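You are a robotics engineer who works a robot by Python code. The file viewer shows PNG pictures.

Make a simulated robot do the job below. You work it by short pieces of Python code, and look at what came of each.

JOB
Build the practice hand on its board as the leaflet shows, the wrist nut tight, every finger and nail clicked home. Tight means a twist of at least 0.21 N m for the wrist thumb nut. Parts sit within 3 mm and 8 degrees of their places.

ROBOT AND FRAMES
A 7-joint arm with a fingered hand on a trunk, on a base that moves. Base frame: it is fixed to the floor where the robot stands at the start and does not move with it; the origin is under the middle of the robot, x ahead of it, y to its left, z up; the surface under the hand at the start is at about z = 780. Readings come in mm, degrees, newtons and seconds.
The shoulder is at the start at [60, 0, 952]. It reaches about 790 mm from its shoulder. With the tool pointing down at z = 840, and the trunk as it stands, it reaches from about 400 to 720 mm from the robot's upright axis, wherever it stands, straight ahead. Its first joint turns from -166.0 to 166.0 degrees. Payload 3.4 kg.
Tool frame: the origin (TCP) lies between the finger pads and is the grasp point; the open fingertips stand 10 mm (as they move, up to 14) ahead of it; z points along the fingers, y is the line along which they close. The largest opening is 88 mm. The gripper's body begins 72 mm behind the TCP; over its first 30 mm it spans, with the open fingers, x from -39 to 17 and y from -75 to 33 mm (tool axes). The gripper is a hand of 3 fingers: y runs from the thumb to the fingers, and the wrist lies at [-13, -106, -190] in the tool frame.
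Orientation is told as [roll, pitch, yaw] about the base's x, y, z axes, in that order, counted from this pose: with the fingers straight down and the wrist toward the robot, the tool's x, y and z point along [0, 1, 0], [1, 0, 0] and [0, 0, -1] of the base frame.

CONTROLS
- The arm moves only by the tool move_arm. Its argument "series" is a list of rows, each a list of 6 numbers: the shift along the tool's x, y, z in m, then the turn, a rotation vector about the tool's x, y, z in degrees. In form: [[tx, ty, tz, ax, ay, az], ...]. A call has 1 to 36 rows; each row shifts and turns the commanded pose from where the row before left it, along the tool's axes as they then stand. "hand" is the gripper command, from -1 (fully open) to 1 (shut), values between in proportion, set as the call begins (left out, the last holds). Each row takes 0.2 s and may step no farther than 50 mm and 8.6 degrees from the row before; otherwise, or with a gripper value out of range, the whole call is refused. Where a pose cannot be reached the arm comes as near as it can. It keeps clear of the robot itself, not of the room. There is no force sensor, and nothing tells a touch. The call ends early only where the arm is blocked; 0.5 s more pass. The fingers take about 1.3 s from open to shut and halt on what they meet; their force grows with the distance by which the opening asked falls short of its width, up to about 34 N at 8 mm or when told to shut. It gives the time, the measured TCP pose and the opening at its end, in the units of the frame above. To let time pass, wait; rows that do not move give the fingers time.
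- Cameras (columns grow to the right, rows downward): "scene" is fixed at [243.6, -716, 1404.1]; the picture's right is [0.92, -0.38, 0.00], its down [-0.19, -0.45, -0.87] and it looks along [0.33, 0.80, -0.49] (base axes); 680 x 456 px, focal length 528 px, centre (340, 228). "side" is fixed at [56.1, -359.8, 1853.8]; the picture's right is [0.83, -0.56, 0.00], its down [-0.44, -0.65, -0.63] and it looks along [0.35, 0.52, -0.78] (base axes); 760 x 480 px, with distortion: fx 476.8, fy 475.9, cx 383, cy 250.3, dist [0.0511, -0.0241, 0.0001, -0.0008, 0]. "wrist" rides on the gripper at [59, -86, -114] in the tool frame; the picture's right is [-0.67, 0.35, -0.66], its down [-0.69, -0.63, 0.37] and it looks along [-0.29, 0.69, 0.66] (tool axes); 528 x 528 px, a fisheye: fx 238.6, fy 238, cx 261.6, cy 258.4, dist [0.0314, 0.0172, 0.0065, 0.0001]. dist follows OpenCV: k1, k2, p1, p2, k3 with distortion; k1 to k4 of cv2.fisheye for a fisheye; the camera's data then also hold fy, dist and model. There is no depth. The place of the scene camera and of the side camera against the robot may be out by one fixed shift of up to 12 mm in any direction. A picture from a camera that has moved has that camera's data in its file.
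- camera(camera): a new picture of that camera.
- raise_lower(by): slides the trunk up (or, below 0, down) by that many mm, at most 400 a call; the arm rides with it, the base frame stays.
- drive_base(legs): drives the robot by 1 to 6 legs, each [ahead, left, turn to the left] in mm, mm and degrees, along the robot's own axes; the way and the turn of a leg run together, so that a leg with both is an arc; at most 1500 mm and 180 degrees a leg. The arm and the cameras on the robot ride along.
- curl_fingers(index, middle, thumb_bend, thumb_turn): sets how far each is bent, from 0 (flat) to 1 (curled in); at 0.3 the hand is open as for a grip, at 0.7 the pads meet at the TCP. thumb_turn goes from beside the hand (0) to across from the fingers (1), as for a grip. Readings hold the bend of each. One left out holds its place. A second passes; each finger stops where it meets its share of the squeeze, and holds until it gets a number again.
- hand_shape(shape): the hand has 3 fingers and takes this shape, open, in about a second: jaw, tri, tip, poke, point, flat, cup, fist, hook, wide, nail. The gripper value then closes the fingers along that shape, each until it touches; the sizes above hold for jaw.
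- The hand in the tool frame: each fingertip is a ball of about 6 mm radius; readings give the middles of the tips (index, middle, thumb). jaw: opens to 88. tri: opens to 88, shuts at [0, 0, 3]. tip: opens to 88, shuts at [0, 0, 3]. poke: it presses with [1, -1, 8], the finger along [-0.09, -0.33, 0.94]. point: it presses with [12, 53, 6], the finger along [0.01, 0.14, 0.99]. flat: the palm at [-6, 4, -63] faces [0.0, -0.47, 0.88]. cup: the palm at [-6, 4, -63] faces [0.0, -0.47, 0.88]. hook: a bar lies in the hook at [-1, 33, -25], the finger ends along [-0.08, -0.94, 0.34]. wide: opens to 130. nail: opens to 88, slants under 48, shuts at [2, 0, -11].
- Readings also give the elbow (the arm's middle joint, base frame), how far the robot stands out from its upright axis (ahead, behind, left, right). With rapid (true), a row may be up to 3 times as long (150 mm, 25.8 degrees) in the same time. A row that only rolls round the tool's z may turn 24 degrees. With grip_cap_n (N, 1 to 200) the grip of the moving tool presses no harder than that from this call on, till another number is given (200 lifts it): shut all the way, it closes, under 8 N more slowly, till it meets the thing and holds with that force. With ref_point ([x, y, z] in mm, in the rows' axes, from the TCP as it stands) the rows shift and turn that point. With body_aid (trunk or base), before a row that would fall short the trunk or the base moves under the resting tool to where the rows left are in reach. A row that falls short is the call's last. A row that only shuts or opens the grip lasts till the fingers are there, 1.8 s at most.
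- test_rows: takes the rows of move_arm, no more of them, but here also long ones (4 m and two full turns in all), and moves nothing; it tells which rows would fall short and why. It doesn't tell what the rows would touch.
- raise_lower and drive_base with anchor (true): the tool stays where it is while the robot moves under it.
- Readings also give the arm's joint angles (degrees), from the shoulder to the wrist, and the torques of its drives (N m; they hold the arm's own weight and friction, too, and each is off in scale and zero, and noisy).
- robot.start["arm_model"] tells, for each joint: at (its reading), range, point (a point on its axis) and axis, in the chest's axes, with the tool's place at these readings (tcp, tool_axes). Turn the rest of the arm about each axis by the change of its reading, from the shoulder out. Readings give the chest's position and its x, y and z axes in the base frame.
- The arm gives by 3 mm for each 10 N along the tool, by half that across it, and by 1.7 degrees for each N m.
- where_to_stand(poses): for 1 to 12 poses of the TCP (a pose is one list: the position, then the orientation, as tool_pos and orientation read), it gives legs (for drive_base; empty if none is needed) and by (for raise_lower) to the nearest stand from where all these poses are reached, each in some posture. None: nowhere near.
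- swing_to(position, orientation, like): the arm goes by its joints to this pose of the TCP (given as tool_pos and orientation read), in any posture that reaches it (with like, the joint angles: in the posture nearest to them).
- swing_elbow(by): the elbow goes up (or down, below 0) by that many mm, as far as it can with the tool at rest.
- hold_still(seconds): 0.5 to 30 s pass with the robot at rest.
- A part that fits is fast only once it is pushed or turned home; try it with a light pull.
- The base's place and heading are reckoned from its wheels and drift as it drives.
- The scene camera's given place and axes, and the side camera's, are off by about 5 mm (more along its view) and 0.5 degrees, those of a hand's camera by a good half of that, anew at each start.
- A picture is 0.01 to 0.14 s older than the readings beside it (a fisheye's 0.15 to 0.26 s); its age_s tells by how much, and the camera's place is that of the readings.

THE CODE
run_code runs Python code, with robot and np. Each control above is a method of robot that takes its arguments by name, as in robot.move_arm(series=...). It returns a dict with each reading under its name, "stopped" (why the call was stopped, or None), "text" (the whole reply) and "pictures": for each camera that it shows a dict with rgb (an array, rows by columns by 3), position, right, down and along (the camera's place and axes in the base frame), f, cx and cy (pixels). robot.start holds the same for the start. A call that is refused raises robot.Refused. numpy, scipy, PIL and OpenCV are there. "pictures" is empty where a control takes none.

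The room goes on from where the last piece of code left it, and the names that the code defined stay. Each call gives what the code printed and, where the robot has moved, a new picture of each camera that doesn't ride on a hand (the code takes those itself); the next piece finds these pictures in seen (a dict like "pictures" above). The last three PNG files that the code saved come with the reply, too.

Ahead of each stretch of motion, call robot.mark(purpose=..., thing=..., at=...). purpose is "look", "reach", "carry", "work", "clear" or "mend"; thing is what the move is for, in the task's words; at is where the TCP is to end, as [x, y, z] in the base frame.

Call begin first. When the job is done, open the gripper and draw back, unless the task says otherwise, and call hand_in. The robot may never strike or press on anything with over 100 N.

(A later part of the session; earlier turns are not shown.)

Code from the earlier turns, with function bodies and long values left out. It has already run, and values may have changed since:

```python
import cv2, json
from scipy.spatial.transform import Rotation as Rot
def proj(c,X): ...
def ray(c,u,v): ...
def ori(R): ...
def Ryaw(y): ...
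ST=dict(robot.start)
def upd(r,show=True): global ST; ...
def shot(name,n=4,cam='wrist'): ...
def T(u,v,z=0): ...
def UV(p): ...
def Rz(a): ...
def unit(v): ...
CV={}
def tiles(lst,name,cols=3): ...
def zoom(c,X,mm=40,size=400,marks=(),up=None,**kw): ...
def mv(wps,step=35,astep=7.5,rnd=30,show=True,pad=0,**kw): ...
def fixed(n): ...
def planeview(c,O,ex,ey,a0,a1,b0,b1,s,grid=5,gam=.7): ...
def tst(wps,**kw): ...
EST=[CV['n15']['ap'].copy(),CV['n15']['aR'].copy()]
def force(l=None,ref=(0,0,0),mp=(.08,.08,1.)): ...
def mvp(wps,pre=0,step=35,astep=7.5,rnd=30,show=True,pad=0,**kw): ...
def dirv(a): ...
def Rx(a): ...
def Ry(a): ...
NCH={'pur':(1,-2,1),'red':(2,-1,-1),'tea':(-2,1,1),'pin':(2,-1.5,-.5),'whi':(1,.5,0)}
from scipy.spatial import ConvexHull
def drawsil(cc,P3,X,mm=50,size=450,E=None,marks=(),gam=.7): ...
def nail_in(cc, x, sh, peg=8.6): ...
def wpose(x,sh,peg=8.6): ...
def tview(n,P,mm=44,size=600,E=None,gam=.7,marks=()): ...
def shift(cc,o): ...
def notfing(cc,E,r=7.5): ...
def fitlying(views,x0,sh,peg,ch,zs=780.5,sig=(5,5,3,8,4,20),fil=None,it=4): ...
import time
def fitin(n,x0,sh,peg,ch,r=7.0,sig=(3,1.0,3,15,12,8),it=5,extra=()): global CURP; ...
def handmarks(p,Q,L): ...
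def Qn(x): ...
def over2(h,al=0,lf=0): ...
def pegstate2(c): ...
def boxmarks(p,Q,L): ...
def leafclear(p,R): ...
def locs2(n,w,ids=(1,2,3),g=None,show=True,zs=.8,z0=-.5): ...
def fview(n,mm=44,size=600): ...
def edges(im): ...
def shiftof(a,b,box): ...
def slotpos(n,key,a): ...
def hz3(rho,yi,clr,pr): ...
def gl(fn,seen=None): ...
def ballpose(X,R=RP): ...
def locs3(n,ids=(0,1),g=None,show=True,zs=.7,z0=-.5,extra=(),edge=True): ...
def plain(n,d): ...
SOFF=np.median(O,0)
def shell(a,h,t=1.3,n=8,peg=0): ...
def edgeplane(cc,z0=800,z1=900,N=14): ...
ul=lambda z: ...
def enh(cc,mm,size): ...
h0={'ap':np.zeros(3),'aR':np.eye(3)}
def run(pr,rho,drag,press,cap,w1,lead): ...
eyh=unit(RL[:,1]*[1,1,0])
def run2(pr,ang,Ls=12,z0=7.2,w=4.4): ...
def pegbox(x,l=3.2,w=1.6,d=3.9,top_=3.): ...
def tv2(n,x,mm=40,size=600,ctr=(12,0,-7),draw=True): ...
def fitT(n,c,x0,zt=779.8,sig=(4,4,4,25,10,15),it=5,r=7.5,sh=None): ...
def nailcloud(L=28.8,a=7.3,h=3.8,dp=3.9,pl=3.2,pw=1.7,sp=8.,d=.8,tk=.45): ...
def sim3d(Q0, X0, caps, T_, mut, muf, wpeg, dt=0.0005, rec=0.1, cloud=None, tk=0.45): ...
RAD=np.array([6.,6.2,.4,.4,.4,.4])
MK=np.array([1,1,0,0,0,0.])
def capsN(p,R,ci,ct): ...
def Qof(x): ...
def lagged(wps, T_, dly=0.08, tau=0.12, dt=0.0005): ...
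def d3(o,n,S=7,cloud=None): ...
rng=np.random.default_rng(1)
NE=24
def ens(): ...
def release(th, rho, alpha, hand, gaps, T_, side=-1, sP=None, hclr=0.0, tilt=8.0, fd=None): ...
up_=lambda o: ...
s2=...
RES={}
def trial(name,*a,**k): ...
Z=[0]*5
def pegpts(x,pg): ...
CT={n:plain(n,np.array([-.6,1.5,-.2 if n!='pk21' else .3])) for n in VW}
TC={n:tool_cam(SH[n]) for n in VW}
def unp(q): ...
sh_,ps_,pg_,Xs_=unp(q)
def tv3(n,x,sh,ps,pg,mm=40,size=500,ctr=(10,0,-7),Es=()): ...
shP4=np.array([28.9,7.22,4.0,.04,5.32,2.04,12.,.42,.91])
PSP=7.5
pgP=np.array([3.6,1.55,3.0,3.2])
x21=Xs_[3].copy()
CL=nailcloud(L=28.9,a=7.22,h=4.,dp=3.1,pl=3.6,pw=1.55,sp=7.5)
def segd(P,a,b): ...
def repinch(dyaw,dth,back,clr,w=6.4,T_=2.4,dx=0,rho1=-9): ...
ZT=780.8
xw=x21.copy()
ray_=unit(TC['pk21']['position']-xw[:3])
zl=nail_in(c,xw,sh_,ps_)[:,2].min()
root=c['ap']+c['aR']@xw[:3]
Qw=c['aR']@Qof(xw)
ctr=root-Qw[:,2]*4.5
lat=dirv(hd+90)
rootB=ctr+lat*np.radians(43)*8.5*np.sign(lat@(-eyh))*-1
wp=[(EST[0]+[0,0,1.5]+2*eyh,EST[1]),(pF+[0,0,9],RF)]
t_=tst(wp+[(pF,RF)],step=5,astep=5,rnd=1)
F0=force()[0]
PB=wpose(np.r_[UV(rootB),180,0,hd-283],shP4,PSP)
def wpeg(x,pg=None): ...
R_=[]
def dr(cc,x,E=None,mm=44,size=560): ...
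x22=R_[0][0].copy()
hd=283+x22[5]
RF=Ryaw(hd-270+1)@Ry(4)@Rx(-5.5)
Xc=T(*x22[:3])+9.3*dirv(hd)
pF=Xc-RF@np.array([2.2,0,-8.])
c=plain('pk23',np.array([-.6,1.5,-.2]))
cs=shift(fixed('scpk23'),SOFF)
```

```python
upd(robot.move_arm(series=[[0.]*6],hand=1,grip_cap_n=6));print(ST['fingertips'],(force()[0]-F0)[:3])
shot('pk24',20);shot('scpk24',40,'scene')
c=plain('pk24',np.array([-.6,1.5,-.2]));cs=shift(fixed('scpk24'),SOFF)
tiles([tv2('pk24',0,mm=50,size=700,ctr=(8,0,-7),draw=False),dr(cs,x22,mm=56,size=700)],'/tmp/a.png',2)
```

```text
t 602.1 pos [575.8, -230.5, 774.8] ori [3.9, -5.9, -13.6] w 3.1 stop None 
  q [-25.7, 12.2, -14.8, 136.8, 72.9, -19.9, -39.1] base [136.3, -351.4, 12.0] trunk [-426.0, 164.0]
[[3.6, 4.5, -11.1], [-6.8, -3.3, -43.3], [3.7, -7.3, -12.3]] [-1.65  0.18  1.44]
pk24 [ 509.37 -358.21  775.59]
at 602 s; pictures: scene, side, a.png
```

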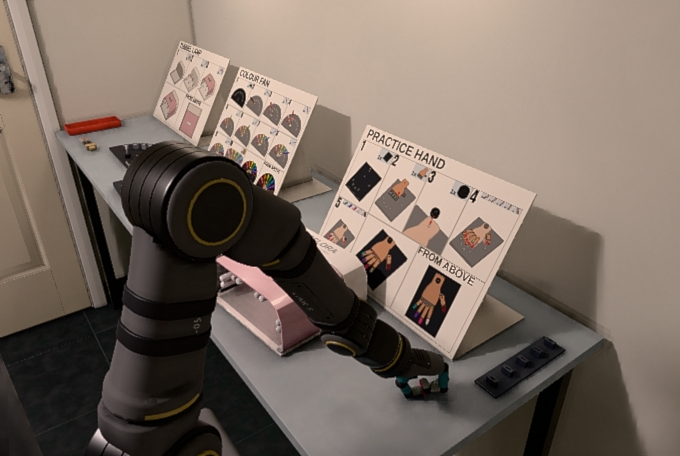

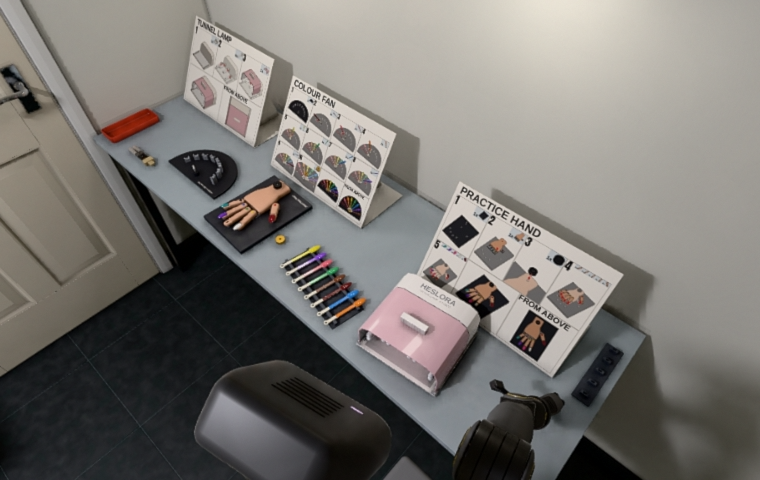

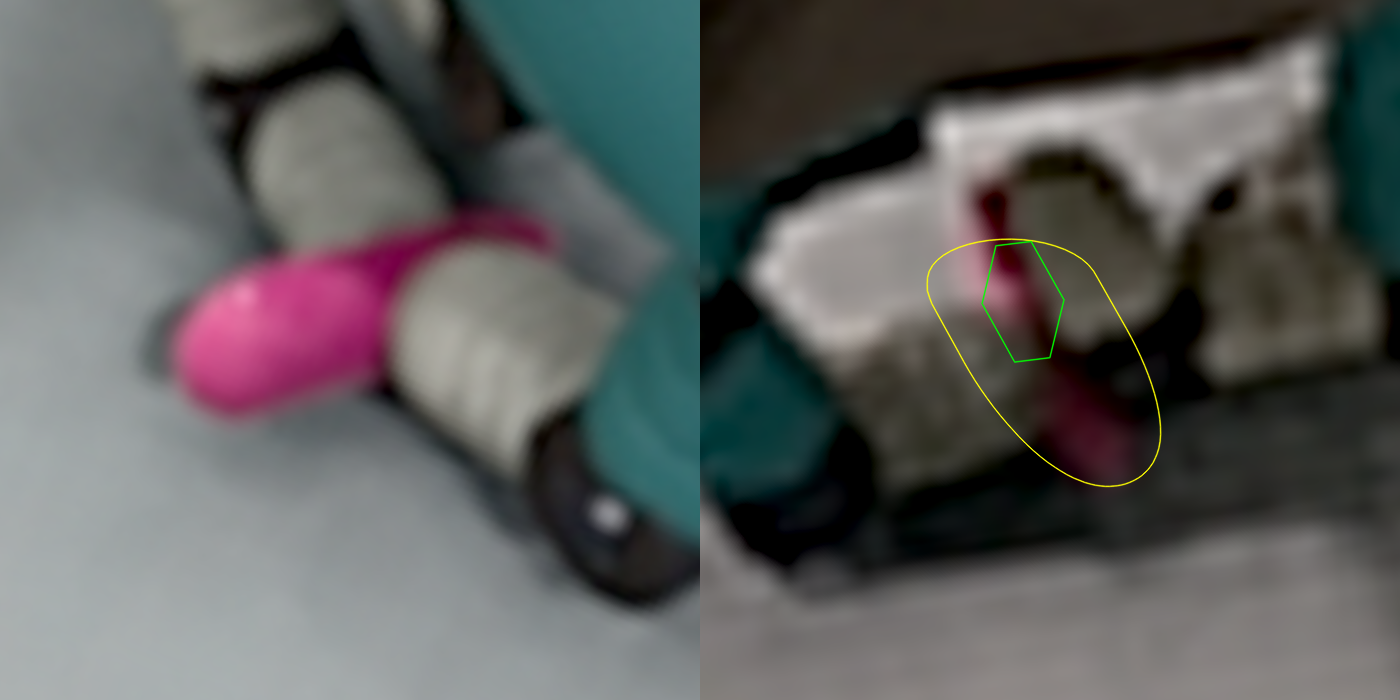

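```python
shot('pk24',40);c=plain('pk24',np.array([-.6,1.5,-.2]))
shP5=shP4.copy();shP5[6]=10.5;shP5[7]=.55
R_=[fitin('pk24',x0,shP5,PSP,NCH['pin'],sig=(3,1.0,1.5,15,12,8),it=6) for x0 in([14,1.5,-12.5,85,0,0],[14,1.5,-12.5,100,0,0])]
x24=R_[0][0];print('lowest',nail_in(c,x24,shP5,PSP)[:,2].min(),'dome dir',c['aR']@Qof(x24)[:,2],'axis',c['aR']@Qof(x24)[:,0])
tiles([tview('pk24',r[1],mm=50,size=600,E=r[2]) for r in R_]+[drawsil(cs,nail_in(c,x24,shP5,PSP),c['ap']+[0,0,8],56,600,gam=.6)],'/tmp/a.png',3)
```

```text
pk24 [ 509.37 -358.21  775.59]
pk24 in hand [ 13.16   0.92 -11.39  97.02  -1.49  -5.71] sd [0.43 0.98 1.21 1.09 3.37 1.65] rms 0.05164563083168382
pk24 in hand [ 13.17   0.89 -11.43  97.14  -1.48  -5.8 ] sd [0.44 0.99 1.22 1.15 3.45 1.8 ] rms 0.05232256014578439
lowest 780.2906073388142 dome dir [-0.92  0.32 -0.22] axis [-0.31 -0.95 -0.1 ]
at 602 s; pictures: a.png
```

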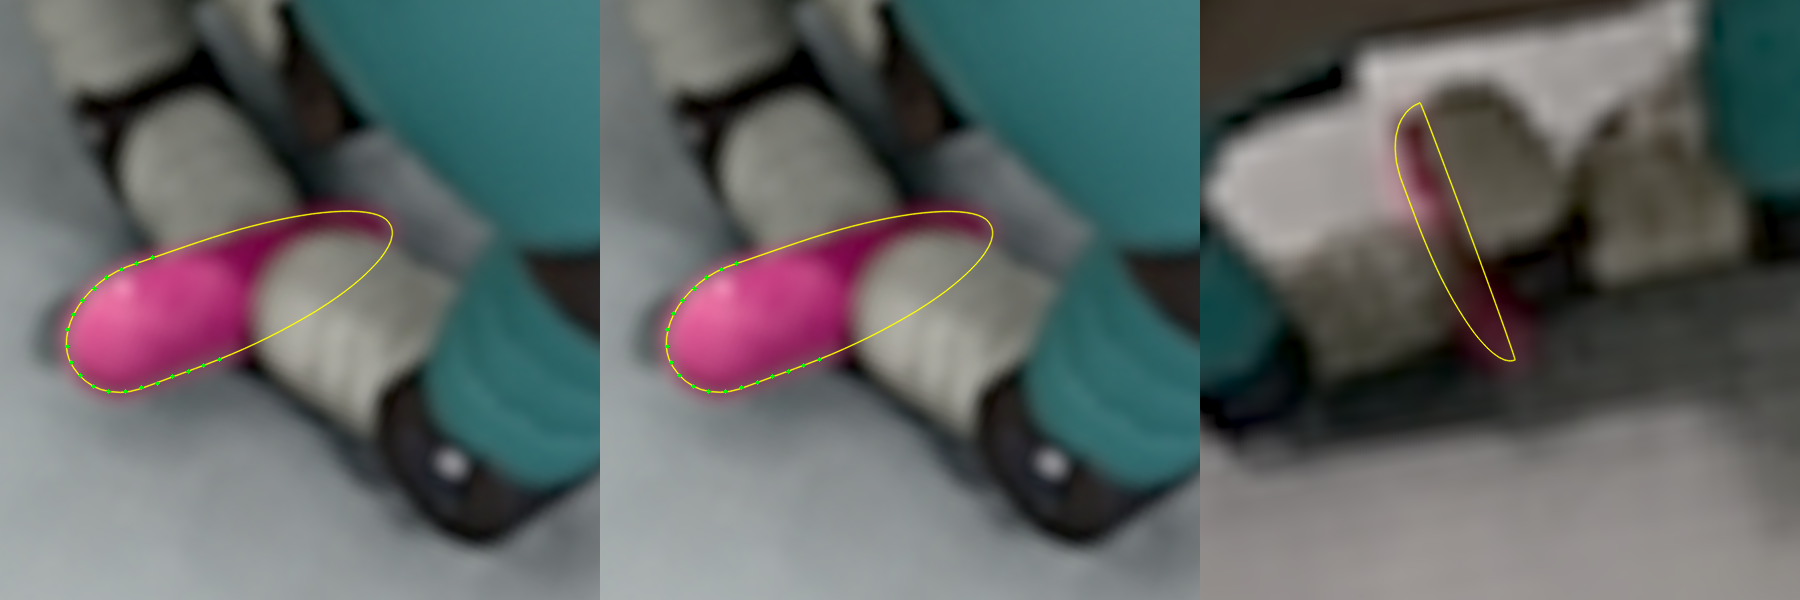

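```python
c=CV['pk24'];cs=shift(fixed('scpk24'),SOFF)
im1=planeview(cs,c['ap']+c['aR']@[3,0,0],c['aR'][:,1],-c['aR'][:,2],-55,60,-6,60,12,grid=5,gam=.5)
c22=CV['pk22'];im2=planeview(shift(fixed('scpk22'),SOFF),c22['ap']+c22['aR']@[3,0,0],c22['aR'][:,1],-c22['aR'][:,2],-55,60,-6,60,12,grid=5,gam=.5)
tiles([im1,im2],'/tmp/b.png',1)
s4=s2.replace('sP[n]-8','sP[n]-7.5').replace('tilt=8.','tilt=6.,extra=0.').replace('3.25]','3.5]').replace('rng.uniform(17.5,20.5,NE)','rng.uniform(16.8,18.5,NE)')
s4=s4.replace("Pw=(Xt+CL[0]@Qt.T)@R.T","ce=Xt+Qt@[0,0,-4.4];Q2=Qt@Rx(extra+rng.normal(0,2));Xt=ce-Q2@[0,0,-4.4];Qt=Q2;Pw=(Xt+CL[0]@Qt.T)@R.T").replace('def release','def release2').replace("cen=np.clip(w/5,0,1)*1.5","cen=np.clip(w/5,0,1)*1.")
exec(s4)
def trial(name,*a,**k):
    o,ps=release2(*a,**k);RES[name]=o;u=up_(o[-1]);print(name,'h %.1f'%ps[:,2].mean(),'lean0',up_(o[0])[0],'ok',(u>15).sum(),'/',NE,u.tolist());return o
EN=dict(mut=np.tile([.3,.45,.6,.8],6),muf=np.repeat([.6,.9,1.3],8),wpeg=rng.uniform(.15,.4,NE))
t0=time.time()
for th,rho in((0,20),(0,28),(-12,28),(-20,28),(-12,36),(-22,36)):
  for w in(6,14):
    trial('%d %d w%d'%(th,rho,w),th,rho,0,[(0,Z),(1,Z)],[(0,0),(w/68,w)],.6,side=1,extra=13.)
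print(time.time()-t0)
tiles([d3(RES[k][i],10) for k in('0 28 w14','-12 36 w14') for i in(0,1,2,3,4,6)],'/tmp/a.png',6)
```

```text
0 20 w6 h 1.4 lean0 12 ok 5 / 24 [6, 4, 19, 16, 32, 4, -11, 7, 23, 11, -15, -12, 6, 28, 6, -10, 6, -18, 1, 9, 5, 6, 2, 3]
0 20 w14 h 2.7 lean0 12 ok 6 / 24 [7, 43, 2, 32, 5, -67, 14, 7, 9, 27, -88, 14, 20, 15, 12, -1, 6, 27, 4, 10, 19, 10, 7, 7]
0 28 w6 h 5.1 lean0 18 ok 12 / 24 [-88, 11, 23, 27, 13, 12, 35, 23, 23, 15, 11, 27, -87, 16, 7, 16, 13, 10, -76, 26, 20, 14, 30, 17]
0 28 w14 h 7.0 lean0 21 ok 12 / 24 [15, -79, 16, 25, 10, 28, -77, 21, 10, 25, -88, 21, 13, -68, 25, 47, 28, 17, 15, 26, 13, 8, -75, 21]
-12 28 w6 h 6.0 lean0 22 ok 12 / 24 [11, -76, 24, 21, 27, 15, 13, 28, 27, 11, 25, 2, 25, -78, 11, 31, 14, 13, 26, 16, 25, 11, 13, 26]
-12 28 w14 h 7.8 lean0 21 ok 15 / 24 [12, 12, 13, 28, -87, 7, 25, 35, 20, 12, 13, 34, 30, 13, 31, 34, 36, 31, -77, 32, 36, 30, 34, 32]
-20 28 w6 h 6.6 lean0 20 ok 14 / 24 [13, 29, 9, 26, 39, 16, -89, 10, 14, 31, 31, 29, 12, 26, 39, 29, 13, 29, 25, 21, 14, 31, 10, 13]
-20 28 w14 h 8.4 lean0 18 ok 12 / 24 [12, 14, 12, 29, 31, 33, -51, 38, 11, 18, 14, 28, 15, 14, 10, 26, 15, 17, -88, 27, 11, 35, 27, 35]
-12 36 w6 h 9.7 lean0 25 ok 18 / 24 [17, 23, 20, 27, -90, 18, 21, 4, 22, 21, 37, 16, 19, 23, 23, 4, 15, 13, -20, 20, 18, 24, 18, 41]
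-12 36 w14 h 12.0 lean0 28 ok 20 / 24 [32, 31, 35, 31, 17, 32, 28, 33, 32, 25, 32, 43, 16, 27, -85, -51, 16, 23, -56, 43, 1, 30, 29, 32]
-22 36 w6 h 10.2 lean0 26 ok 24 / 24 [44, 17, 27, 32, 18, 19, 26, 39, 36, 18, 43, 27, 37, 29, 19, 22, 28, 17, 37, 22, 28, 21, 21, 35]
-22 36 w14 h 12.4 lean0 26 ok 23 / 24 [34, 17, 44, 25, 17, 27, 32, -79, 30, 31, 37, 30, 19, 35, 29, 34, 17, 23, 27, 28, 31, 32, 35, 33]
38.233189821243286
at 602 s; pictures: b.png, a.png
```

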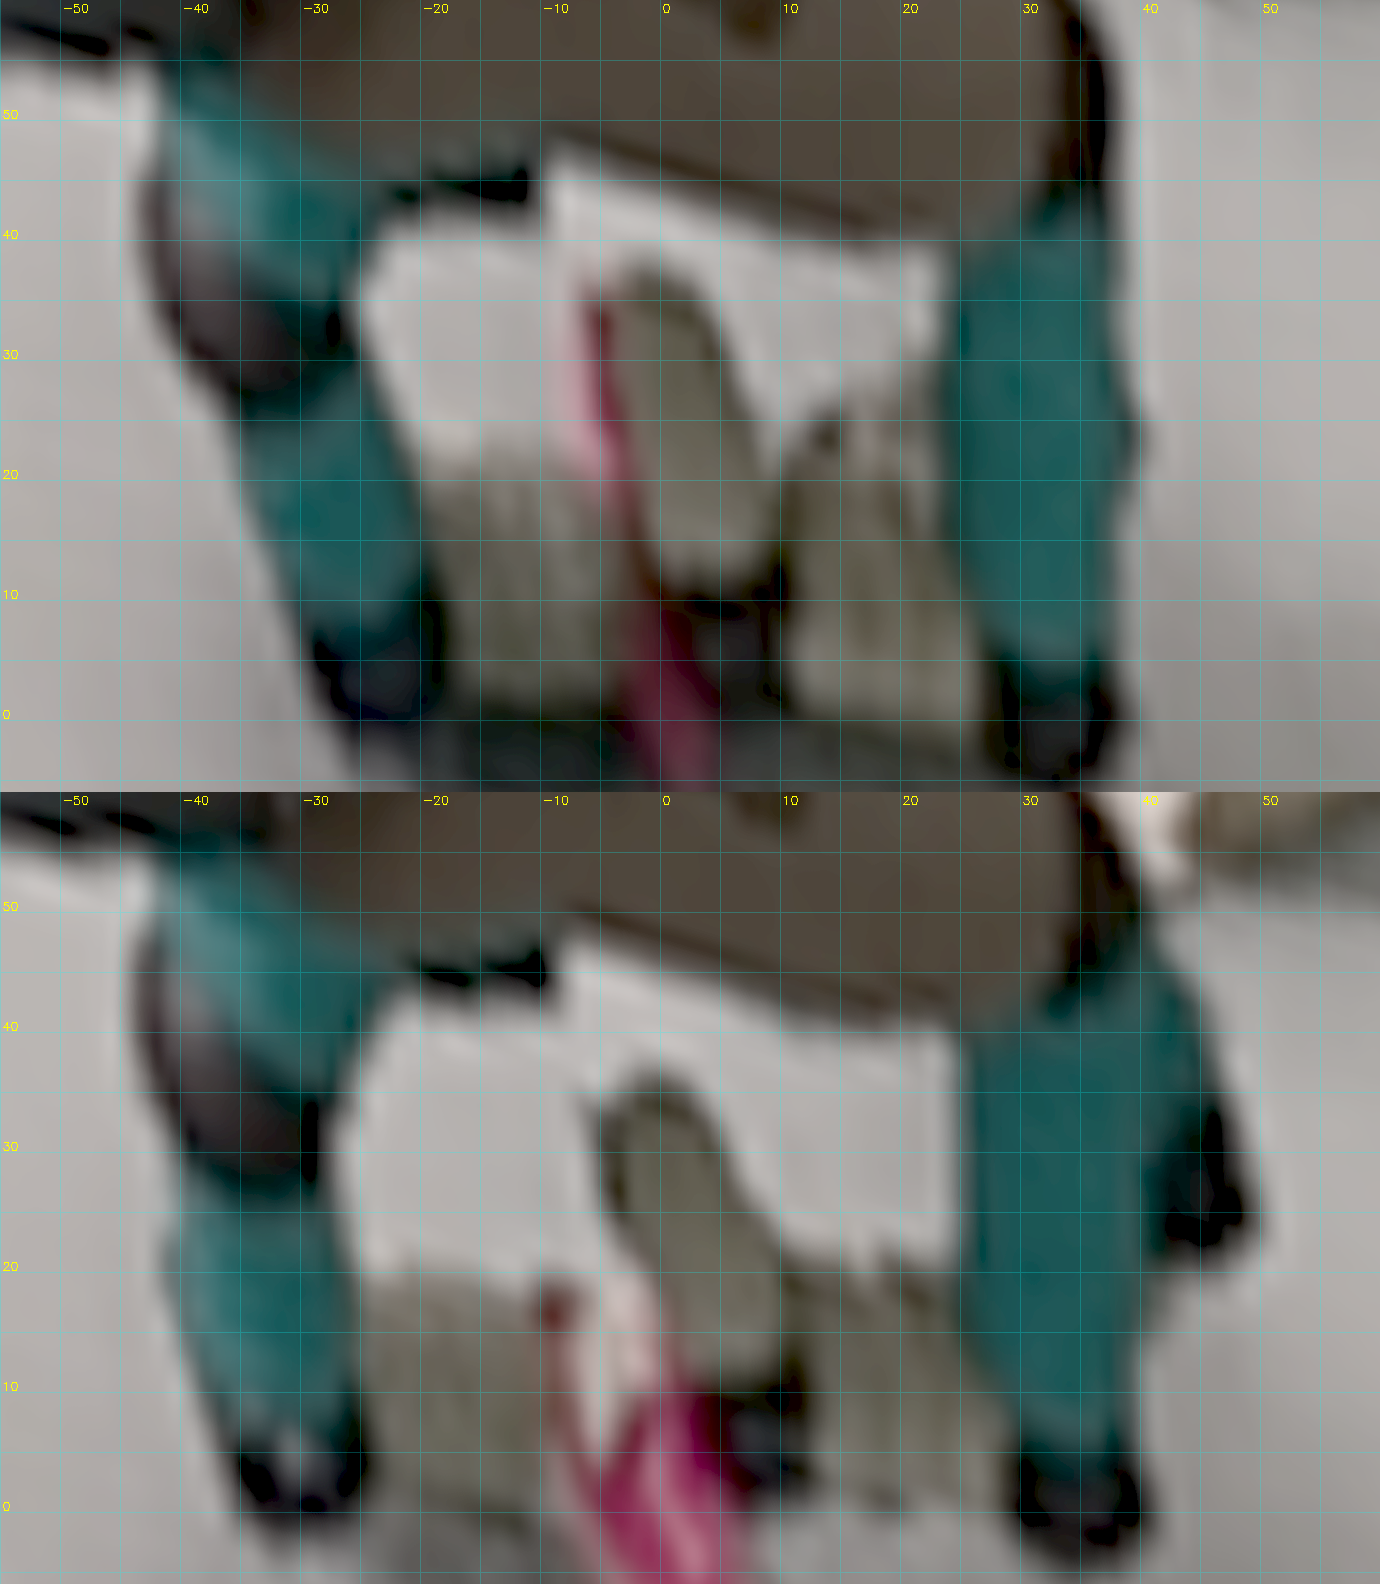

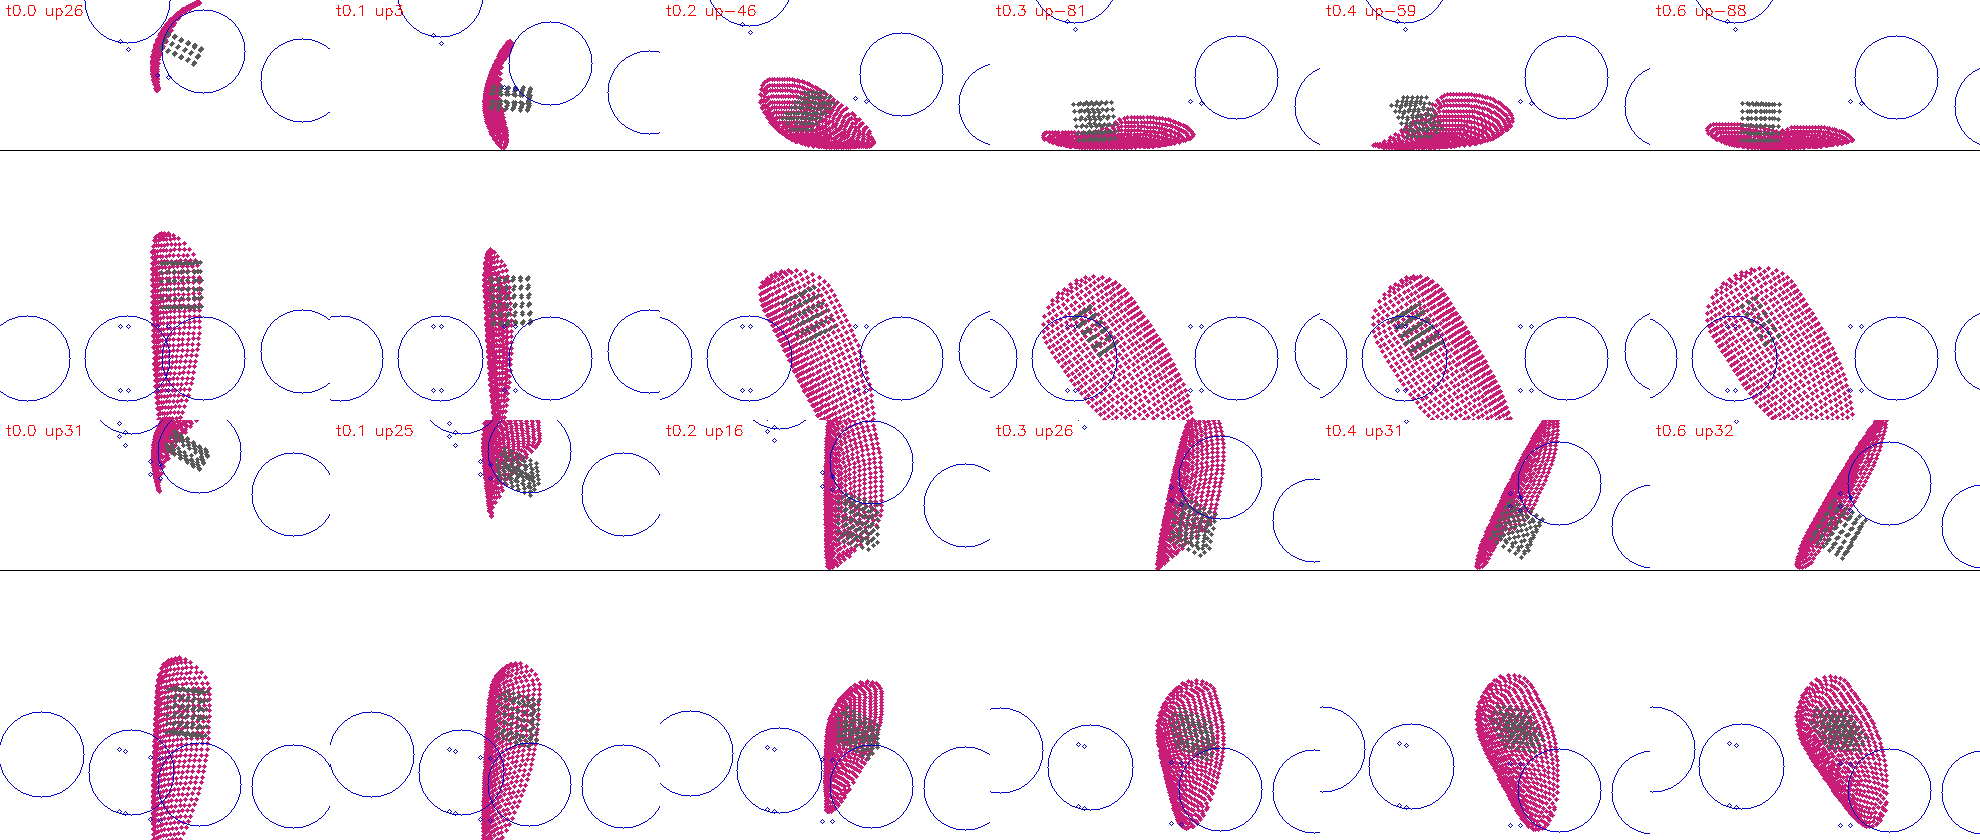

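```python
s5=s4.replace('def release2','def release3').replace("(R@(ci0+[1,14.5+gaps[-1][1]/2+1.5,-3]))[2]-6)","(R@(ci0+[4.5,31.5+2,-8]))[2]-5.8)").replace("(R@ci0)[2]-6.9","(R@ci0)[2]-6.1").replace("ct0+[0,-17.3-gaps[-1][1]/2+1.5,-2]","ct0+[0,-19,-2]").replace("cen=np.clip(w/5,0,1)*1.","cen=np.clip(w/5,0,1)*CEN")
exec(s5);CEN=rng.uniform(-.3,1.3,NE)
def trial(name,*a,**k):
    o,ps=release3(*a,**k);RES[name]=o;u=up_(o[-1]);print(name,'h %.1f'%ps[:,2].mean(),'lean0',up_(o[0]).mean().round(),'ok',(u>15).sum(),'/',NE,u.tolist());return o
EN=dict(mut=np.tile([.2,.3,.45,.7],6),muf=np.repeat([.5,.8,1.2],8),wpeg=rng.uniform(.1,.35,NE))
t0=time.time()
P1=[(0,Z),(.2,[8,0,.5,0,0]),(.8,[17,0,5,0,0]),(1.2,[26,0,12,0,0])]
P2=[(0,Z),(.2,[10,0,3,0,0]),(.5,[22,0,8,0,0]),(.9,[28,0,14,0,0])]
P3=[(0,Z),(.2,[12,4,3,0,0]),(.5,[24,6,8,0,0]),(.9,[30,6,14,0,0])]
for nm,h_,w in(('P1',P1,5),('P2',P2,5),('P2',P2,14),('P3',P3,9)):
  for ex in(13.,6.):
    o=trial('%s w%d ex%d'%(nm,w,ex),0,14,0,h_,[(0,0),(w/68,w)],1.7,side=1,extra=ex)
print(time.time()-t0)
tiles([d3(RES[k][i],9) for k in('P1 w5 ex13','P3 w9 ex13') for i in(0,2,4,6,9,17)],'/tmp/a.png',6)
```

```text
P1 w5 ex13 h -1.4 lean0 7.0 ok 10 / 24 [-14, -7, 74, 74, 74, -17, -12, -8, -88, 74, -8, 74, 74, -3, 74, 74, -89, -12, -4, -8, -87, 74, -8, 74]
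P1 w5 ex6 h -2.2 lean0 14.0 ok 9 / 24 [-2, -3, 74, 5, -88, -23, 74, 74, 74, 74, 74, 2, -22, 74, 12, 74, -88, -10, -2, 72, -3, -88, -4, -56]
P2 w5 ex13 h -1.5 lean0 7.0 ok 7 / 24 [-11, -9, 74, -12, -88, 74, -11, -6, -88, 74, -7, 74, -10, -6, -10, 74, -10, -11, 74, -9, -88, -9, -88, 74]
P2 w5 ex6 h -2.1 lean0 14.0 ok 13 / 24 [74, 74, 74, 74, 74, 74, 74, 74, 74, -3, 74, 74, -11, 74, -8, -4, -88, -7, -23, -7, -2, 74, -88, -3]
P2 w14 ex13 h -1.4 lean0 7.0 ok 5 / 24 [-6, -88, -88, -5, -11, -88, 74, 74, -88, -88, 74, 74, -88, -6, -88, -5, -88, -88, -88, -7, -88, -88, -88, 74]
P2 w14 ex6 h -2.1 lean0 13.0 ok 9 / 24 [74, 74, 74, -5, -88, 74, 74, 74, 74, 74, -2, -88, -10, -88, 74, -88, -88, -88, -88, -38, -88, -87, -88, -3]
P3 w9 ex13 h -1.5 lean0 7.0 ok 6 / 24 [-6, -10, -11, -8, -11, -13, 74, -8, -88, 74, -10, -6, -9, -9, -16, 74, -88, -10, 74, -8, -9, -8, 74, 74]
P3 w9 ex6 h -2.2 lean0 15.0 ok 5 / 24 [74, 74, -88, -18, -4, -41, 74, -13, -88, 74, -4, 74, -88, -2, 1, -7, -3, -88, -88, -89, -88, -89, -88, -88]
77.37469530105591
at 602 s; pictures: a.png
```

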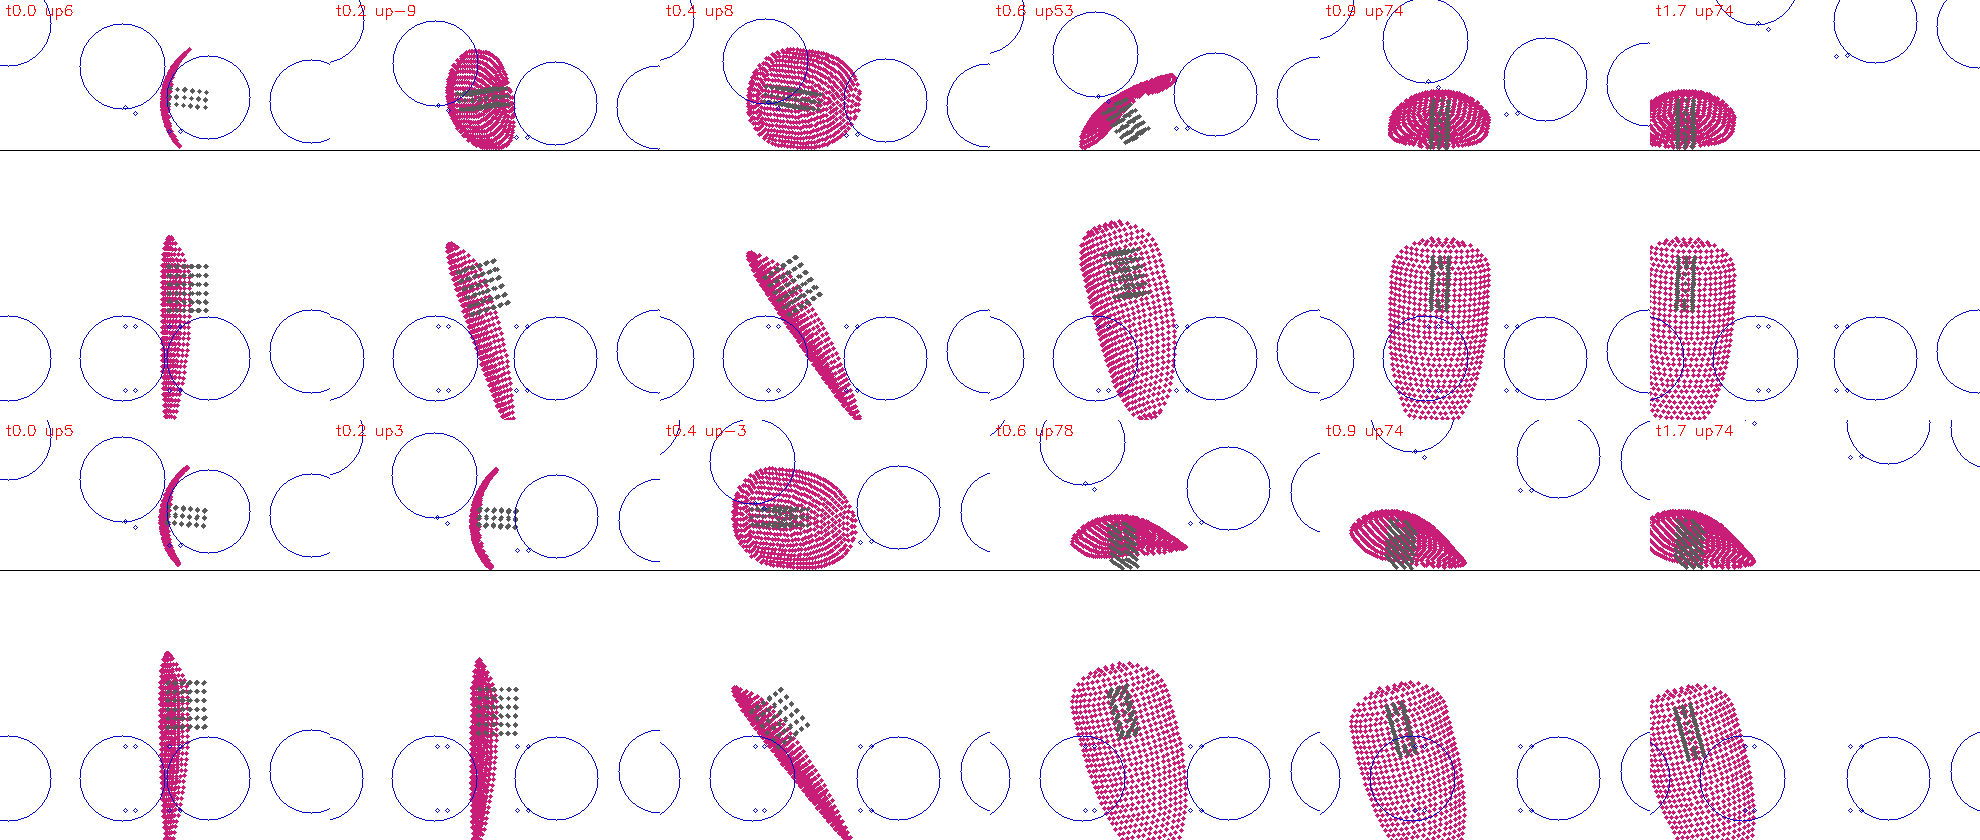

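```python
EN=dict(mut=np.tile([.25,.35,.5,.75],6),muf=np.repeat([.55,.8,1.2],8),wpeg=rng.uniform(.1,.35,NE))
t0=time.time()
def hp(th,g): return np.degrees(np.arcsin(np.sin(np.radians(g))/np.cos(np.radians(th))))
for th,g in((-15,20),(-15,26),(-30,20),(-30,26),(-30,32),(-45,20),(-45,26),(-45,32),(-58,20),(-58,26)):
  for w in(5,10):
    trial('th%d g%d rho%d w%d'%(th,g,hp(th,g),w),th,hp(th,g),0,[(0,Z),(1,Z)],[(0,0),(w/68,w)],.6,side=1,extra=12.)
print(time.time()-t0)
```

```text
th-15 g20 rho20 w5 h 4.1 lean0 14.0 ok 7 / 24 [-87, 22, -5, -9, -11, -8, -14, -89, 21, 12, -24, 7, 22, 7, 5, 7, 23, 21, 8, 20, 15, 23, 12, 5]
th-15 g20 rho20 w10 h 4.1 lean0 14.0 ok 9 / 24 [-88, 19, 18, 7, -88, 27, -86, 21, 4, 8, 29, 9, -84, 8, 27, 8, 4, 3, 8, 9, 26, 27, 27, 9]
th-15 g26 rho26 w5 h 8.5 lean0 21.0 ok 2 / 24 [8, 13, 10, 10, -87, -62, -80, 2, -86, 12, 10, 15, -89, 10, 12, 10, 5, 8, 35, 11, -88, 3, 11, 19]
th-15 g26 rho26 w10 h 8.5 lean0 20.0 ok 12 / 24 [9, 29, -78, 14, -87, 31, 26, 12, -86, 26, -89, 20, 8, -88, 39, 20, 34, 12, 15, 21, 8, 34, 19, 20]
th-30 g20 rho23 w5 h 8.0 lean0 15.0 ok 11 / 24 [9, 10, 25, 8, -84, 22, 14, 8, 9, 10, 11, 28, 25, 8, 10, 23, 8, 38, 24, 23, 25, 32, 22, 12]
th-30 g20 rho23 w10 h 7.9 lean0 15.0 ok 8 / 24 [26, 11, 37, -74, 11, 12, -74, 6, 27, 29, 11, 9, 11, 11, -88, 30, 10, 10, 31, 8, 9, 29, 11, 31]
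th-30 g26 rho30 w5 h 12.5 lean0 21.0 ok 7 / 24 [36, 17, -76, 8, 17, 10, -81, 36, 9, 10, 11, 31, -80, 17, -77, 10, 11, 38, 9, 10, 11, 5, 9, -1]
th-30 g26 rho30 w10 h 12.5 lean0 21.0 ok 14 / 24 [8, 12, 24, -81, -84, 9, 24, -60, 19, 23, 23, 21, 10, 10, -81, 21, 23, 22, 24, 20, 17, 38, -80, 36]
th-30 g32 rho37 w5 h 17.1 lean0 27.0 ok 4 / 24 [6, 8, 21, -87, 5, 10, -86, 6, 5, 6, 25, 7, 31, 1, 6, 6, 10, 12, 11, 24, 5, 8, -89, 8]
th-30 g32 rho37 w10 h 17.1 lean0 27.0 ok 5 / 24 [14, -87, 19, -88, 13, 13, 28, 14, 13, -84, -88, 14, 12, 34, 12, 16, 15, 14, 12, 17, 14, -89, -88, 13]
th-45 g20 rho28 w5 h 12.8 lean0 16.0 ok 17 / 24 [18, 34, 20, 9, 11, 20, 26, 19, 19, 40, 8, 24, 21, 29, 19, 21, 22, 27, 9, 13, 11, 12, 28, 16]
th-45 g20 rho28 w10 h 12.8 lean0 16.0 ok 13 / 24 [13, 11, 14, 10, 13, 11, 13, 24, 12, 39, 13, 27, 30, 28, 28, 25, 16, 12, 27, 27, 28, 27, 14, 28]
th-45 g26 rho38 w5 h 17.6 lean0 22.0 ok 9 / 24 [17, 19, 7, 4, 7, 9, 14, 5, 31, 21, 32, 10, 6, -87, 6, 18, 27, 5, 16, 7, 6, 11, 10, 24]
th-45 g26 rho38 w10 h 17.6 lean0 23.0 ok 16 / 24 [12, 29, 28, 15, 27, 26, 21, 22, 10, 17, 19, 15, 12, 22, 22, 21, 13, 22, 23, 21, 11, 37, 30, 13]
th-45 g32 rho48 w5 h 22.7 lean0 28.0 ok 0 / 24 [-2, 4, -86, 10, -2, -14, 1, -89, 2, -1, 10, -4, -84, -87, -7, -6, -10, -3, -4, 10, 12, -85, -1, -2]
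th-45 g32 rho48 w10 h 22.7 lean0 29.0 ok 11 / 24 [8, 4, 22, 20, -71, 20, -12, 8, 22, -1, 22, 7, -85, 16, -3, -3, 18, 21, 1, 20, -4, 4, 16, 16]
th-58 g20 rho40 w5 h 17.8 lean0 17.0 ok 10 / 24 [29, 10, 21, 9, 9, 9, 10, 19, 18, 32, 9, 10, 25, 17, 12, 21, 10, 12, 14, 8, 21, 33, 9, 13]
th-58 g20 rho40 w10 h 17.8 lean0 17.0 ok 19 / 24 [27, 28, 30, 25, 29, 13, 12, 20, 24, 11, 21, 20, 32, 29, 33, 20, 25, 10, 36, 19, 14, 19, 20, 20]
th-58 g26 rho55 w5 h 23.4 lean0 24.0 ok 6 / 24 [-12, 22, -2, -1, -5, -2, -2, -1, 19, -82, 15, -3, -2, 18, -5, 15, 15, 17, 15, 19, -7, -9, 15, 16]
th-58 g26 rho55 w10 h 23.4 lean0 24.0 ok 6 / 24 [23, 5, 26, 22, -12, 6, -10, 6, -17, 3, -11, 21, 4, 0, -1, 0, -4, 21, -5, -7, 0, -8, 21, 1]
66.88315987586975
at 602 s; pictures: none, as the robot has not moved
```

```python
t0=time.time()
SQ={'y':[(0,Z),(.3,Z),(1.0,[24,0,0,0,0]),(1.3,[30,0,8,0,0])],
'y+':[(0,Z),(.3,Z),(1.0,[22,8,0,0,0]),(1.3,[28,9,8,0,0])],
'y-':[(0,Z),(.3,Z),(1.0,[20,-10,0,0,0]),(1.3,[24,-14,8,0,0])],
'low':[(0,Z),(.3,Z),(1.0,[20,4,-8,0,-18]),(1.3,[32,4,-4,0,-18])]}
for th,g in((-45,20),(-58,20),(-45,15)):
  for k_,h_ in SQ.items():
    if g==15 and k_=='low':continue
    trial('th%d g%d %s'%(th,g,k_),th,hp(th,g),0,h_,[(0,0),(.2,14)],1.9,side=1,extra=12.)
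print(time.time()-t0)
tiles([d3(RES[k][i],9) for k in('th-45 g20 y+','th-58 g20 y') for i in(0,3,7,9,12,19)],'/tmp/a.png',6)
```

```text
th-45 g20 y h 12.8 lean0 16.0 ok 14 / 24 [-9, 74, 28, 74, -7, -7, 74, 24, 74, -6, 73, 69, -5, 23, -6, 28, -2, 36, 72, 74, -4, 41, -6, 8]
th-45 g20 y+ h 12.8 lean0 16.0 ok 12 / 24 [42, -6, -8, 74, 40, -6, 72, 20, -5, -7, 40, 40, -4, -6, -6, 28, -2, -4, -2, 67, -6, 24, 74, 70]
th-45 g20 y- h 12.8 lean0 15.0 ok 13 / 24 [16, 74, 19, -7, -7, -8, 74, 20, -5, -6, 74, 21, -4, 74, 74, 24, -88, 72, -3, 74, -10, -5, -4, 74]
th-45 g20 low h 12.8 lean0 16.0 ok 13 / 24 [8, 57, 57, 6, 8, 45, 6, 70, 8, 6, -51, -3, 46, 57, 57, 70, 8, 41, 8, 57, 8, 46, 40, 49]
th-58 g20 y h 17.8 lean0 17.0 ok 9 / 24 [-11, 3, 74, 0, -9, -4, 74, 74, 74, 74, -73, 73, -12, -5, -74, 74, -4, 74, -73, 8, 6, -5, 2, 74]
th-58 g20 y+ h 17.8 lean0 17.0 ok 13 / 24 [73, 74, 12, -2, -15, 19, 9, 71, 15, 74, 21, 69, -9, -10, 1, 23, -1, 40, -3, 5, 41, 29, 74, 23]
th-58 g20 y- h 17.8 lean0 17.0 ok 11 / 24 [-9, -7, 74, 6, 74, 74, 74, 74, -9, 18, 74, 20, 6, -3, 5, 11, 2, 74, 8, 74, -7, -5, 74, 13]
th-58 g20 low h 17.8 lean0 17.0 ok 22 / 24 [16, 16, 42, 74, 74, 74, 74, 41, 15, 54, 52, 79, 56, 13, 73, 74, 74, 48, 52, 49, 51, 73, 47, 43]
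th-45 g15 y h 11.3 lean0 11.0 ok 9 / 24 [-12, 74, 74, -11, 41, -11, -8, -88, -11, -7, 74, -9, 74, -8, -9, -13, -10, -3, 73, -8, -86, 74, 71, 74]
th-45 g15 y+ h 11.3 lean0 11.0 ok 15 / 24 [-88, 74, 62, 74, 72, -15, -6, -88, 74, 41, -12, 63, -88, 41, -10, 74, 36, 70, 64, 68, 35, 63, -6, -11]
th-45 g15 y- h 11.4 lean0 11.0 ok 13 / 24 [23, 74, 74, -9, -88, -7, -8, -2, 74, 74, 74, 23, 74, -12, 74, -11, -82, -11, 41, -11, 74, 74, 74, -8]
115.60655426979065
Traceback (most recent call last):
  File "code456", line 11, in <module>
    tiles([d3(RES[k][i],9) for k in('th-45 g20 y+','th-58 g20 y') for i in(0,3,7,9,12,19)],'/tmp/a.png',6)
              ~~~~~~^^^
IndexError: list index out of range
at 602 s; pictures: none, as the robot has not moved
```

```python
def solid(cl):
    P,h_,ns=cl;S_=P[:ns];fl=[]
    for s in np.unique(S_[:,0]):
        k=S_[S_[:,0]==s];w=k[:,1].max();z=k[:,2].min()
        for y in np.arange(-w+.9,w-.5,.9):
            if abs(s)>3.6 or abs(y)>1.6: fl.append([s,y,z])
    return np.r_[S_,fl,P[ns:]],np.r_[h_[:ns],np.zeros(len(fl),bool),h_[ns:]],ns+len(fl)
CLH=CL;CLS=solid(CL)
def capsB(p,R,ci,ct):
    A=np.stack([ci,ct],1);B=np.stack([ci+[1,14.5,-4],ct+[0,-17.3,-2]],1);return p[:,None]+A@R.T,p[:,None]+B@R.T,RAD[:2],MK[:2]
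def rel4(th,rho,hand,gaps,T_,sol,lean=-7.,alpha=0.,hclr=0.):
    cl=CLS if sol else CLH;R=Ryaw(0.)@Ry(th)@Rx(rho);Qs=[];Xs=[];ps=[];tl=np.radians(lean if sol else 6.);ci0=np.array([3.5,4.5,-10.6]);ax=np.array([0,np.cos(tl),np.sin(tl)]);d0=15.2 if sol else 13.05;ct0=ci0-d0*ax
    for n in range(NE):
        zz=-ax;xx=Rot.from_rotvec(ax*np.radians(-alpha+rng.normal(0,3))).as_matrix()@np.array([-1.,0,0]);Qt=np.c_[xx,np.cross(zz,xx),zz];sP=rng.uniform(17.3,18.5)
        if sol: Xt=ci0-ax*5.97-Qt@np.array([sP-7.5,rng.normal(0,.6),.8])
        else:
            Xt=ci0-ax*6.43-Qt@np.array([sP-7.5,0,3.5]);ce=Xt+Qt@[0,0,-4.4];Qt=Qt@Rx(6-lean+rng.normal(0,2));Xt=ce-Qt@[0,0,-4.4]
        Pw=(Xt+cl[0]@Qt.T)@R.T;fl=min((R@ci0)[2]-6.2,(R@(ci0+[4.5,33.5,-8]))[2]-5.8);z=max(-(Pw[:,2].min()-.45)+hclr+rng.uniform(0,.5),-fl)
        ps.append([0,0,z]);Qs.append(R@Qt);Xs.append(R@Xt+[0,0,z])
    ps=np.array(ps);U=lagged(hand,T_);fd=rng.uniform(0,.15,NE)
    def caps(t):
        w=np.interp(t-fd,[g[0] for g in gaps],[g[1] for g in gaps]);w=np.clip(w-(d0-13.05),0,None);u=U[int(t/5e-4)];cen=np.clip(w/5,0,1)*CEN
        Rt=Ryaw(0.)@Ry(th+u[3])@Rx(rho+u[4]);piv=np.array([3,-2,-11.])
        return capsB(ps+u[:3]+R@piv-Rt@piv,Rt,ci0+np.outer(w/2+cen,[0,1,0]),ct0-np.outer(w/2-cen,[0,1,0]))
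    o=sim3d(np.array(Qs),np.array(Xs),caps,T_,cloud=cl,**EN);return o,ps
def tr(name,*a,**k):
    s_=''
    for sol in(0,1):
        o,ps=rel4(*a,sol,**k);RES[name,sol]=o;u=up_(o[-1]);s_+=' | %s h%.0f l%.0f ok %d back %d other %s'%('solid' if sol else 'hollow',ps[:,2].mean(),up_(o[0]).mean(),(u>15).sum(),(u<-40).sum(),u[(u<=15)&(u>=-40)].tolist())
    print(name,s_)
t0=time.time()
tr('P1',0,14,P1,[(0,0),(.08,5.5)],1.71);tr('P2',0,14,P2,[(0,0),(.08,5.5)],1.41);tr('P2 pressed',0,14,P2,[(0,0),(.08,5.5)],1.41,lean=-1.)
for th,g in((-15,20),(-15,26),(-30,22),(-45,20),(-58,20)):
    for k_ in('y',):tr('th%d g%d %s'%(th,g,k_),th,hp(th,g),SQ[k_],[(0,0),(.2,14)],1.71)
print(time.time()-t0)
```

```text
P1  | hollow h-2 l8 ok 14 back 10 other [] | solid h-2 l7 ok 23 back 1 other []
P2  | hollow h-2 l8 ok 15 back 9 other [] | solid h-2 l7 ok 23 back 1 other []
P2 pressed  | hollow h-2 l13 ok 22 back 2 other [] | solid h-3 l13 ok 24 back 0 other []
th-15 g20 y  | hollow h4 l13 ok 2 back 22 other [] | solid h4 l13 ok 24 back 0 other []
th-15 g26 y  | hollow h9 l19 ok 1 back 23 other [] | solid h9 l19 ok 24 back 0 other []
th-30 g22 y  | hollow h10 l16 ok 7 back 17 other [] | solid h10 l16 ok 24 back 0 other []
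th-45 g20 y  | hollow h13 l15 ok 21 back 3 other [] | solid h13 l15 ok 24 back 0 other []
th-58 g20 y  | hollow h18 l17 ok 24 back 0 other [] | solid h18 l17 ok 24 back 0 other []
115.6467080116272
at 602 s; pictures: none, as the robot has not moved
```

```python
t0=time.time()
def trh(name,th,rho,h_,gaps,T_,leans=(-7.,),sol=0):
    s_=''
    for l in leans:
        o,ps=rel4(th,rho,h_,gaps,T_,sol,lean=l);RES[name,l]=o;u=up_(o[-1]);s_+=' | h%.1f l%.0f ok %d back %s other %s'%(ps[:,2].mean(),up_(o[0]).mean(),(u>15).sum(),np.nonzero(u<-40)[0].tolist(),u[(u<=15)&(u>=-40)].tolist())
    print(name,s_)
def stroke(d,ang,x,tq): 
    a=np.radians(ang);return [(0,Z),(tq,[d*np.cos(a),x,d*np.sin(a),0,0]),(tq+.4,[d*np.cos(a)+10,x,d*np.sin(a)+9,0,0])]
for w in(3.3,5.5):
  for d,ang,x,tq in((20,10,0,.2),(20,25,0,.2),(20,40,0,.2),(20,25,8,.2),(20,25,-6,.2),(20,25,0,.6),(32,20,0,.2),(20,0,0,.2)):
    trh('w%.1f d%d ang%d x%d t%.1f'%(w,d,ang,x,tq),0,14,stroke(d,ang,x,tq),[(0,0),(w/68,w)],tq+1.)
print(time.time()-t0)
```

```text
w3.3 d20 ang10 x0 t0.2  | h-1.6 l7 ok 21 back [4, 12, 18] other []
w3.3 d20 ang25 x0 t0.2  | h-1.6 l7 ok 15 back [0, 1, 6, 12, 13, 16, 17, 20, 21] other []
w3.3 d20 ang40 x0 t0.2  | h-1.6 l7 ok 2 back [0, 1, 2, 4, 5, 6, 7, 8, 9, 10, 11, 12, 13, 14, 15, 16, 17, 18, 19, 20, 21, 22] other []
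w3.3 d20 ang25 x8 t0.2  | h-1.5 l8 ok 20 back [4, 8, 16, 20] other []
w3.3 d20 ang25 x-6 t0.2  | h-1.5 l7 ok 7 back [0, 1, 3, 4, 5, 6, 7, 9, 10, 13, 14, 15, 16, 18, 20, 21, 22] other []
w3.3 d20 ang25 x0 t0.6  | h-1.7 l7 ok 16 back [0, 4, 8, 12, 13, 14, 16, 20] other []
w3.3 d32 ang20 x0 t0.2  | h-1.7 l6 ok 19 back [0, 8, 12, 16, 20] other []
w3.3 d20 ang0 x0 t0.2  | h-1.4 l7 ok 19 back [0, 8, 16, 17, 20] other []
w5.5 d20 ang10 x0 t0.2  | h-1.7 l7 ok 18 back [0, 4, 12, 13, 20, 21] other []
w5.5 d20 ang25 x0 t0.2  | h-1.6 l7 ok 6 back [0, 1, 2, 4, 5, 6, 7, 8, 10, 12, 13, 14, 16, 17, 19, 20, 21, 22] other []
w5.5 d20 ang40 x0 t0.2  | h-1.6 l7 ok 1 back [0, 1, 2, 3, 4, 6, 7, 8, 9, 10, 11, 12, 13, 14, 15, 16, 17, 18, 19, 20, 21, 22, 23] other []
w5.5 d20 ang25 x8 t0.2  | h-1.6 l7 ok 15 back [0, 4, 5, 8, 12, 13, 16, 20, 21] other []
w5.5 d20 ang25 x-6 t0.2  | h-1.7 l7 ok 1 back [0, 1, 2, 3, 5, 6, 7, 8, 9, 10, 11, 12, 13, 14, 15, 16, 17, 18, 19, 20, 21, 22, 23] other []
w5.5 d20 ang25 x0 t0.6  | h-1.7 l7 ok 5 back [0, 1, 2, 3, 4, 5, 8, 9, 10, 12, 13, 14, 16, 17, 18, 19, 20, 21, 22] other []
w5.5 d32 ang20 x0 t0.2  | h-1.7 l7 ok 15 back [0, 2, 4, 8, 9, 12, 14, 16, 18] other []
w5.5 d20 ang0 x0 t0.2  | h-1.6 l6 ok 17 back [0, 4, 8, 13, 16, 17, 20] other []
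77.0178120136261
at 602 s; pictures: none, as the robot has not moved
```

```python
c=CV['pk24'];yw=ori(EST[1])[2];print(ori(EST[1]),UV(EST[0]))
RL=Ryaw(yw)@Ry(1)@Rx(13);eyh=unit(RL[:,1]*[1,1,0]);exh=unit(RL[:,0]*[1,1,0]);rim=np.array([5,1.5,-4.])
Xr=EST[0]+EST[1]@rim;pL=Xr+4*eyh-RL@rim;pL[2]=777.8
Rm=Ryaw(yw)@Ry(2.5)@Rx(4);pm=Xr+1*eyh-Rm@rim+[0,0,1.5]
robot.mark(purpose='mend',thing='pink nail',at=[float(v_) for v_ in pL])
wp=[(pm,Rm),(pL-2*eyh+[0,0,1.8],RL),(pL,RL)]
t_=tst(wp,step=2,astep=4,rnd=0);assert t_['text'].startswith('every')
mv(wp[:2],step=2,astep=4,rnd=0,pad=1,hand=1,grip_cap_n=1.5);F0=force()[0]
shot('pk25',20);c=plain('pk25',np.array([-.6,1.5,-.2]));print(ST['fingertips'],UV(EST[0]))
x25,P25,E25=fitin('pk25',x24,shP5,PSP,NCH['pin'],sig=(2,1.,1.5,15,10,8),it=6)
shot('scpk25',40,'scene');cs=shift(fixed('scpk25'),SOFF)
tiles([tview('pk24',nail_in(h0,x24,shP5,PSP),mm=50,size=600),tview('pk25',P25,mm=50,size=600,E=E25),drawsil(cs,nail_in(c,x25,shP5,PSP),c['ap']+[0,0,8],80,600,gam=.6)],'/tmp/a.png',3)
```

```text
[  4.02  -5.49 -12.37] [ 508.61 -357.56  775.7 ]
8 every row is in reach
fingertips at the last pose, as now bent (base frame): [[586.0, -229.0, 788.0], [583.0, -240.0, 820.0], [575.0, -227.0, 792.0]]
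t 604.0 pos [576.3, -229.3, 780.5] ori [0.8, 12.8, -13.3] w 0.8 stop None 
  q [-3.9, 15.2, 2.2, 122.2, 149.1, -24.5, -121.8] base [136.3, -351.4, 12.0] trunk [-426.0, 164.0]
pk25 [ 509.86 -357.24  780.98]
[[2.5, 4.7, -10.0], [-8.4, -2.6, -42.4], [2.2, -10.1, -12.4]] [ 509.17 -358.06  779.6 ]
pk25 in hand [ 12.96   0.33 -10.16  90.1   -1.25  -1.63] sd [0.45 0.99 1.25 1.2  3.12 1.62] rms 0.14405720356503832
at 604 s; pictures: scene, side, a.png
```

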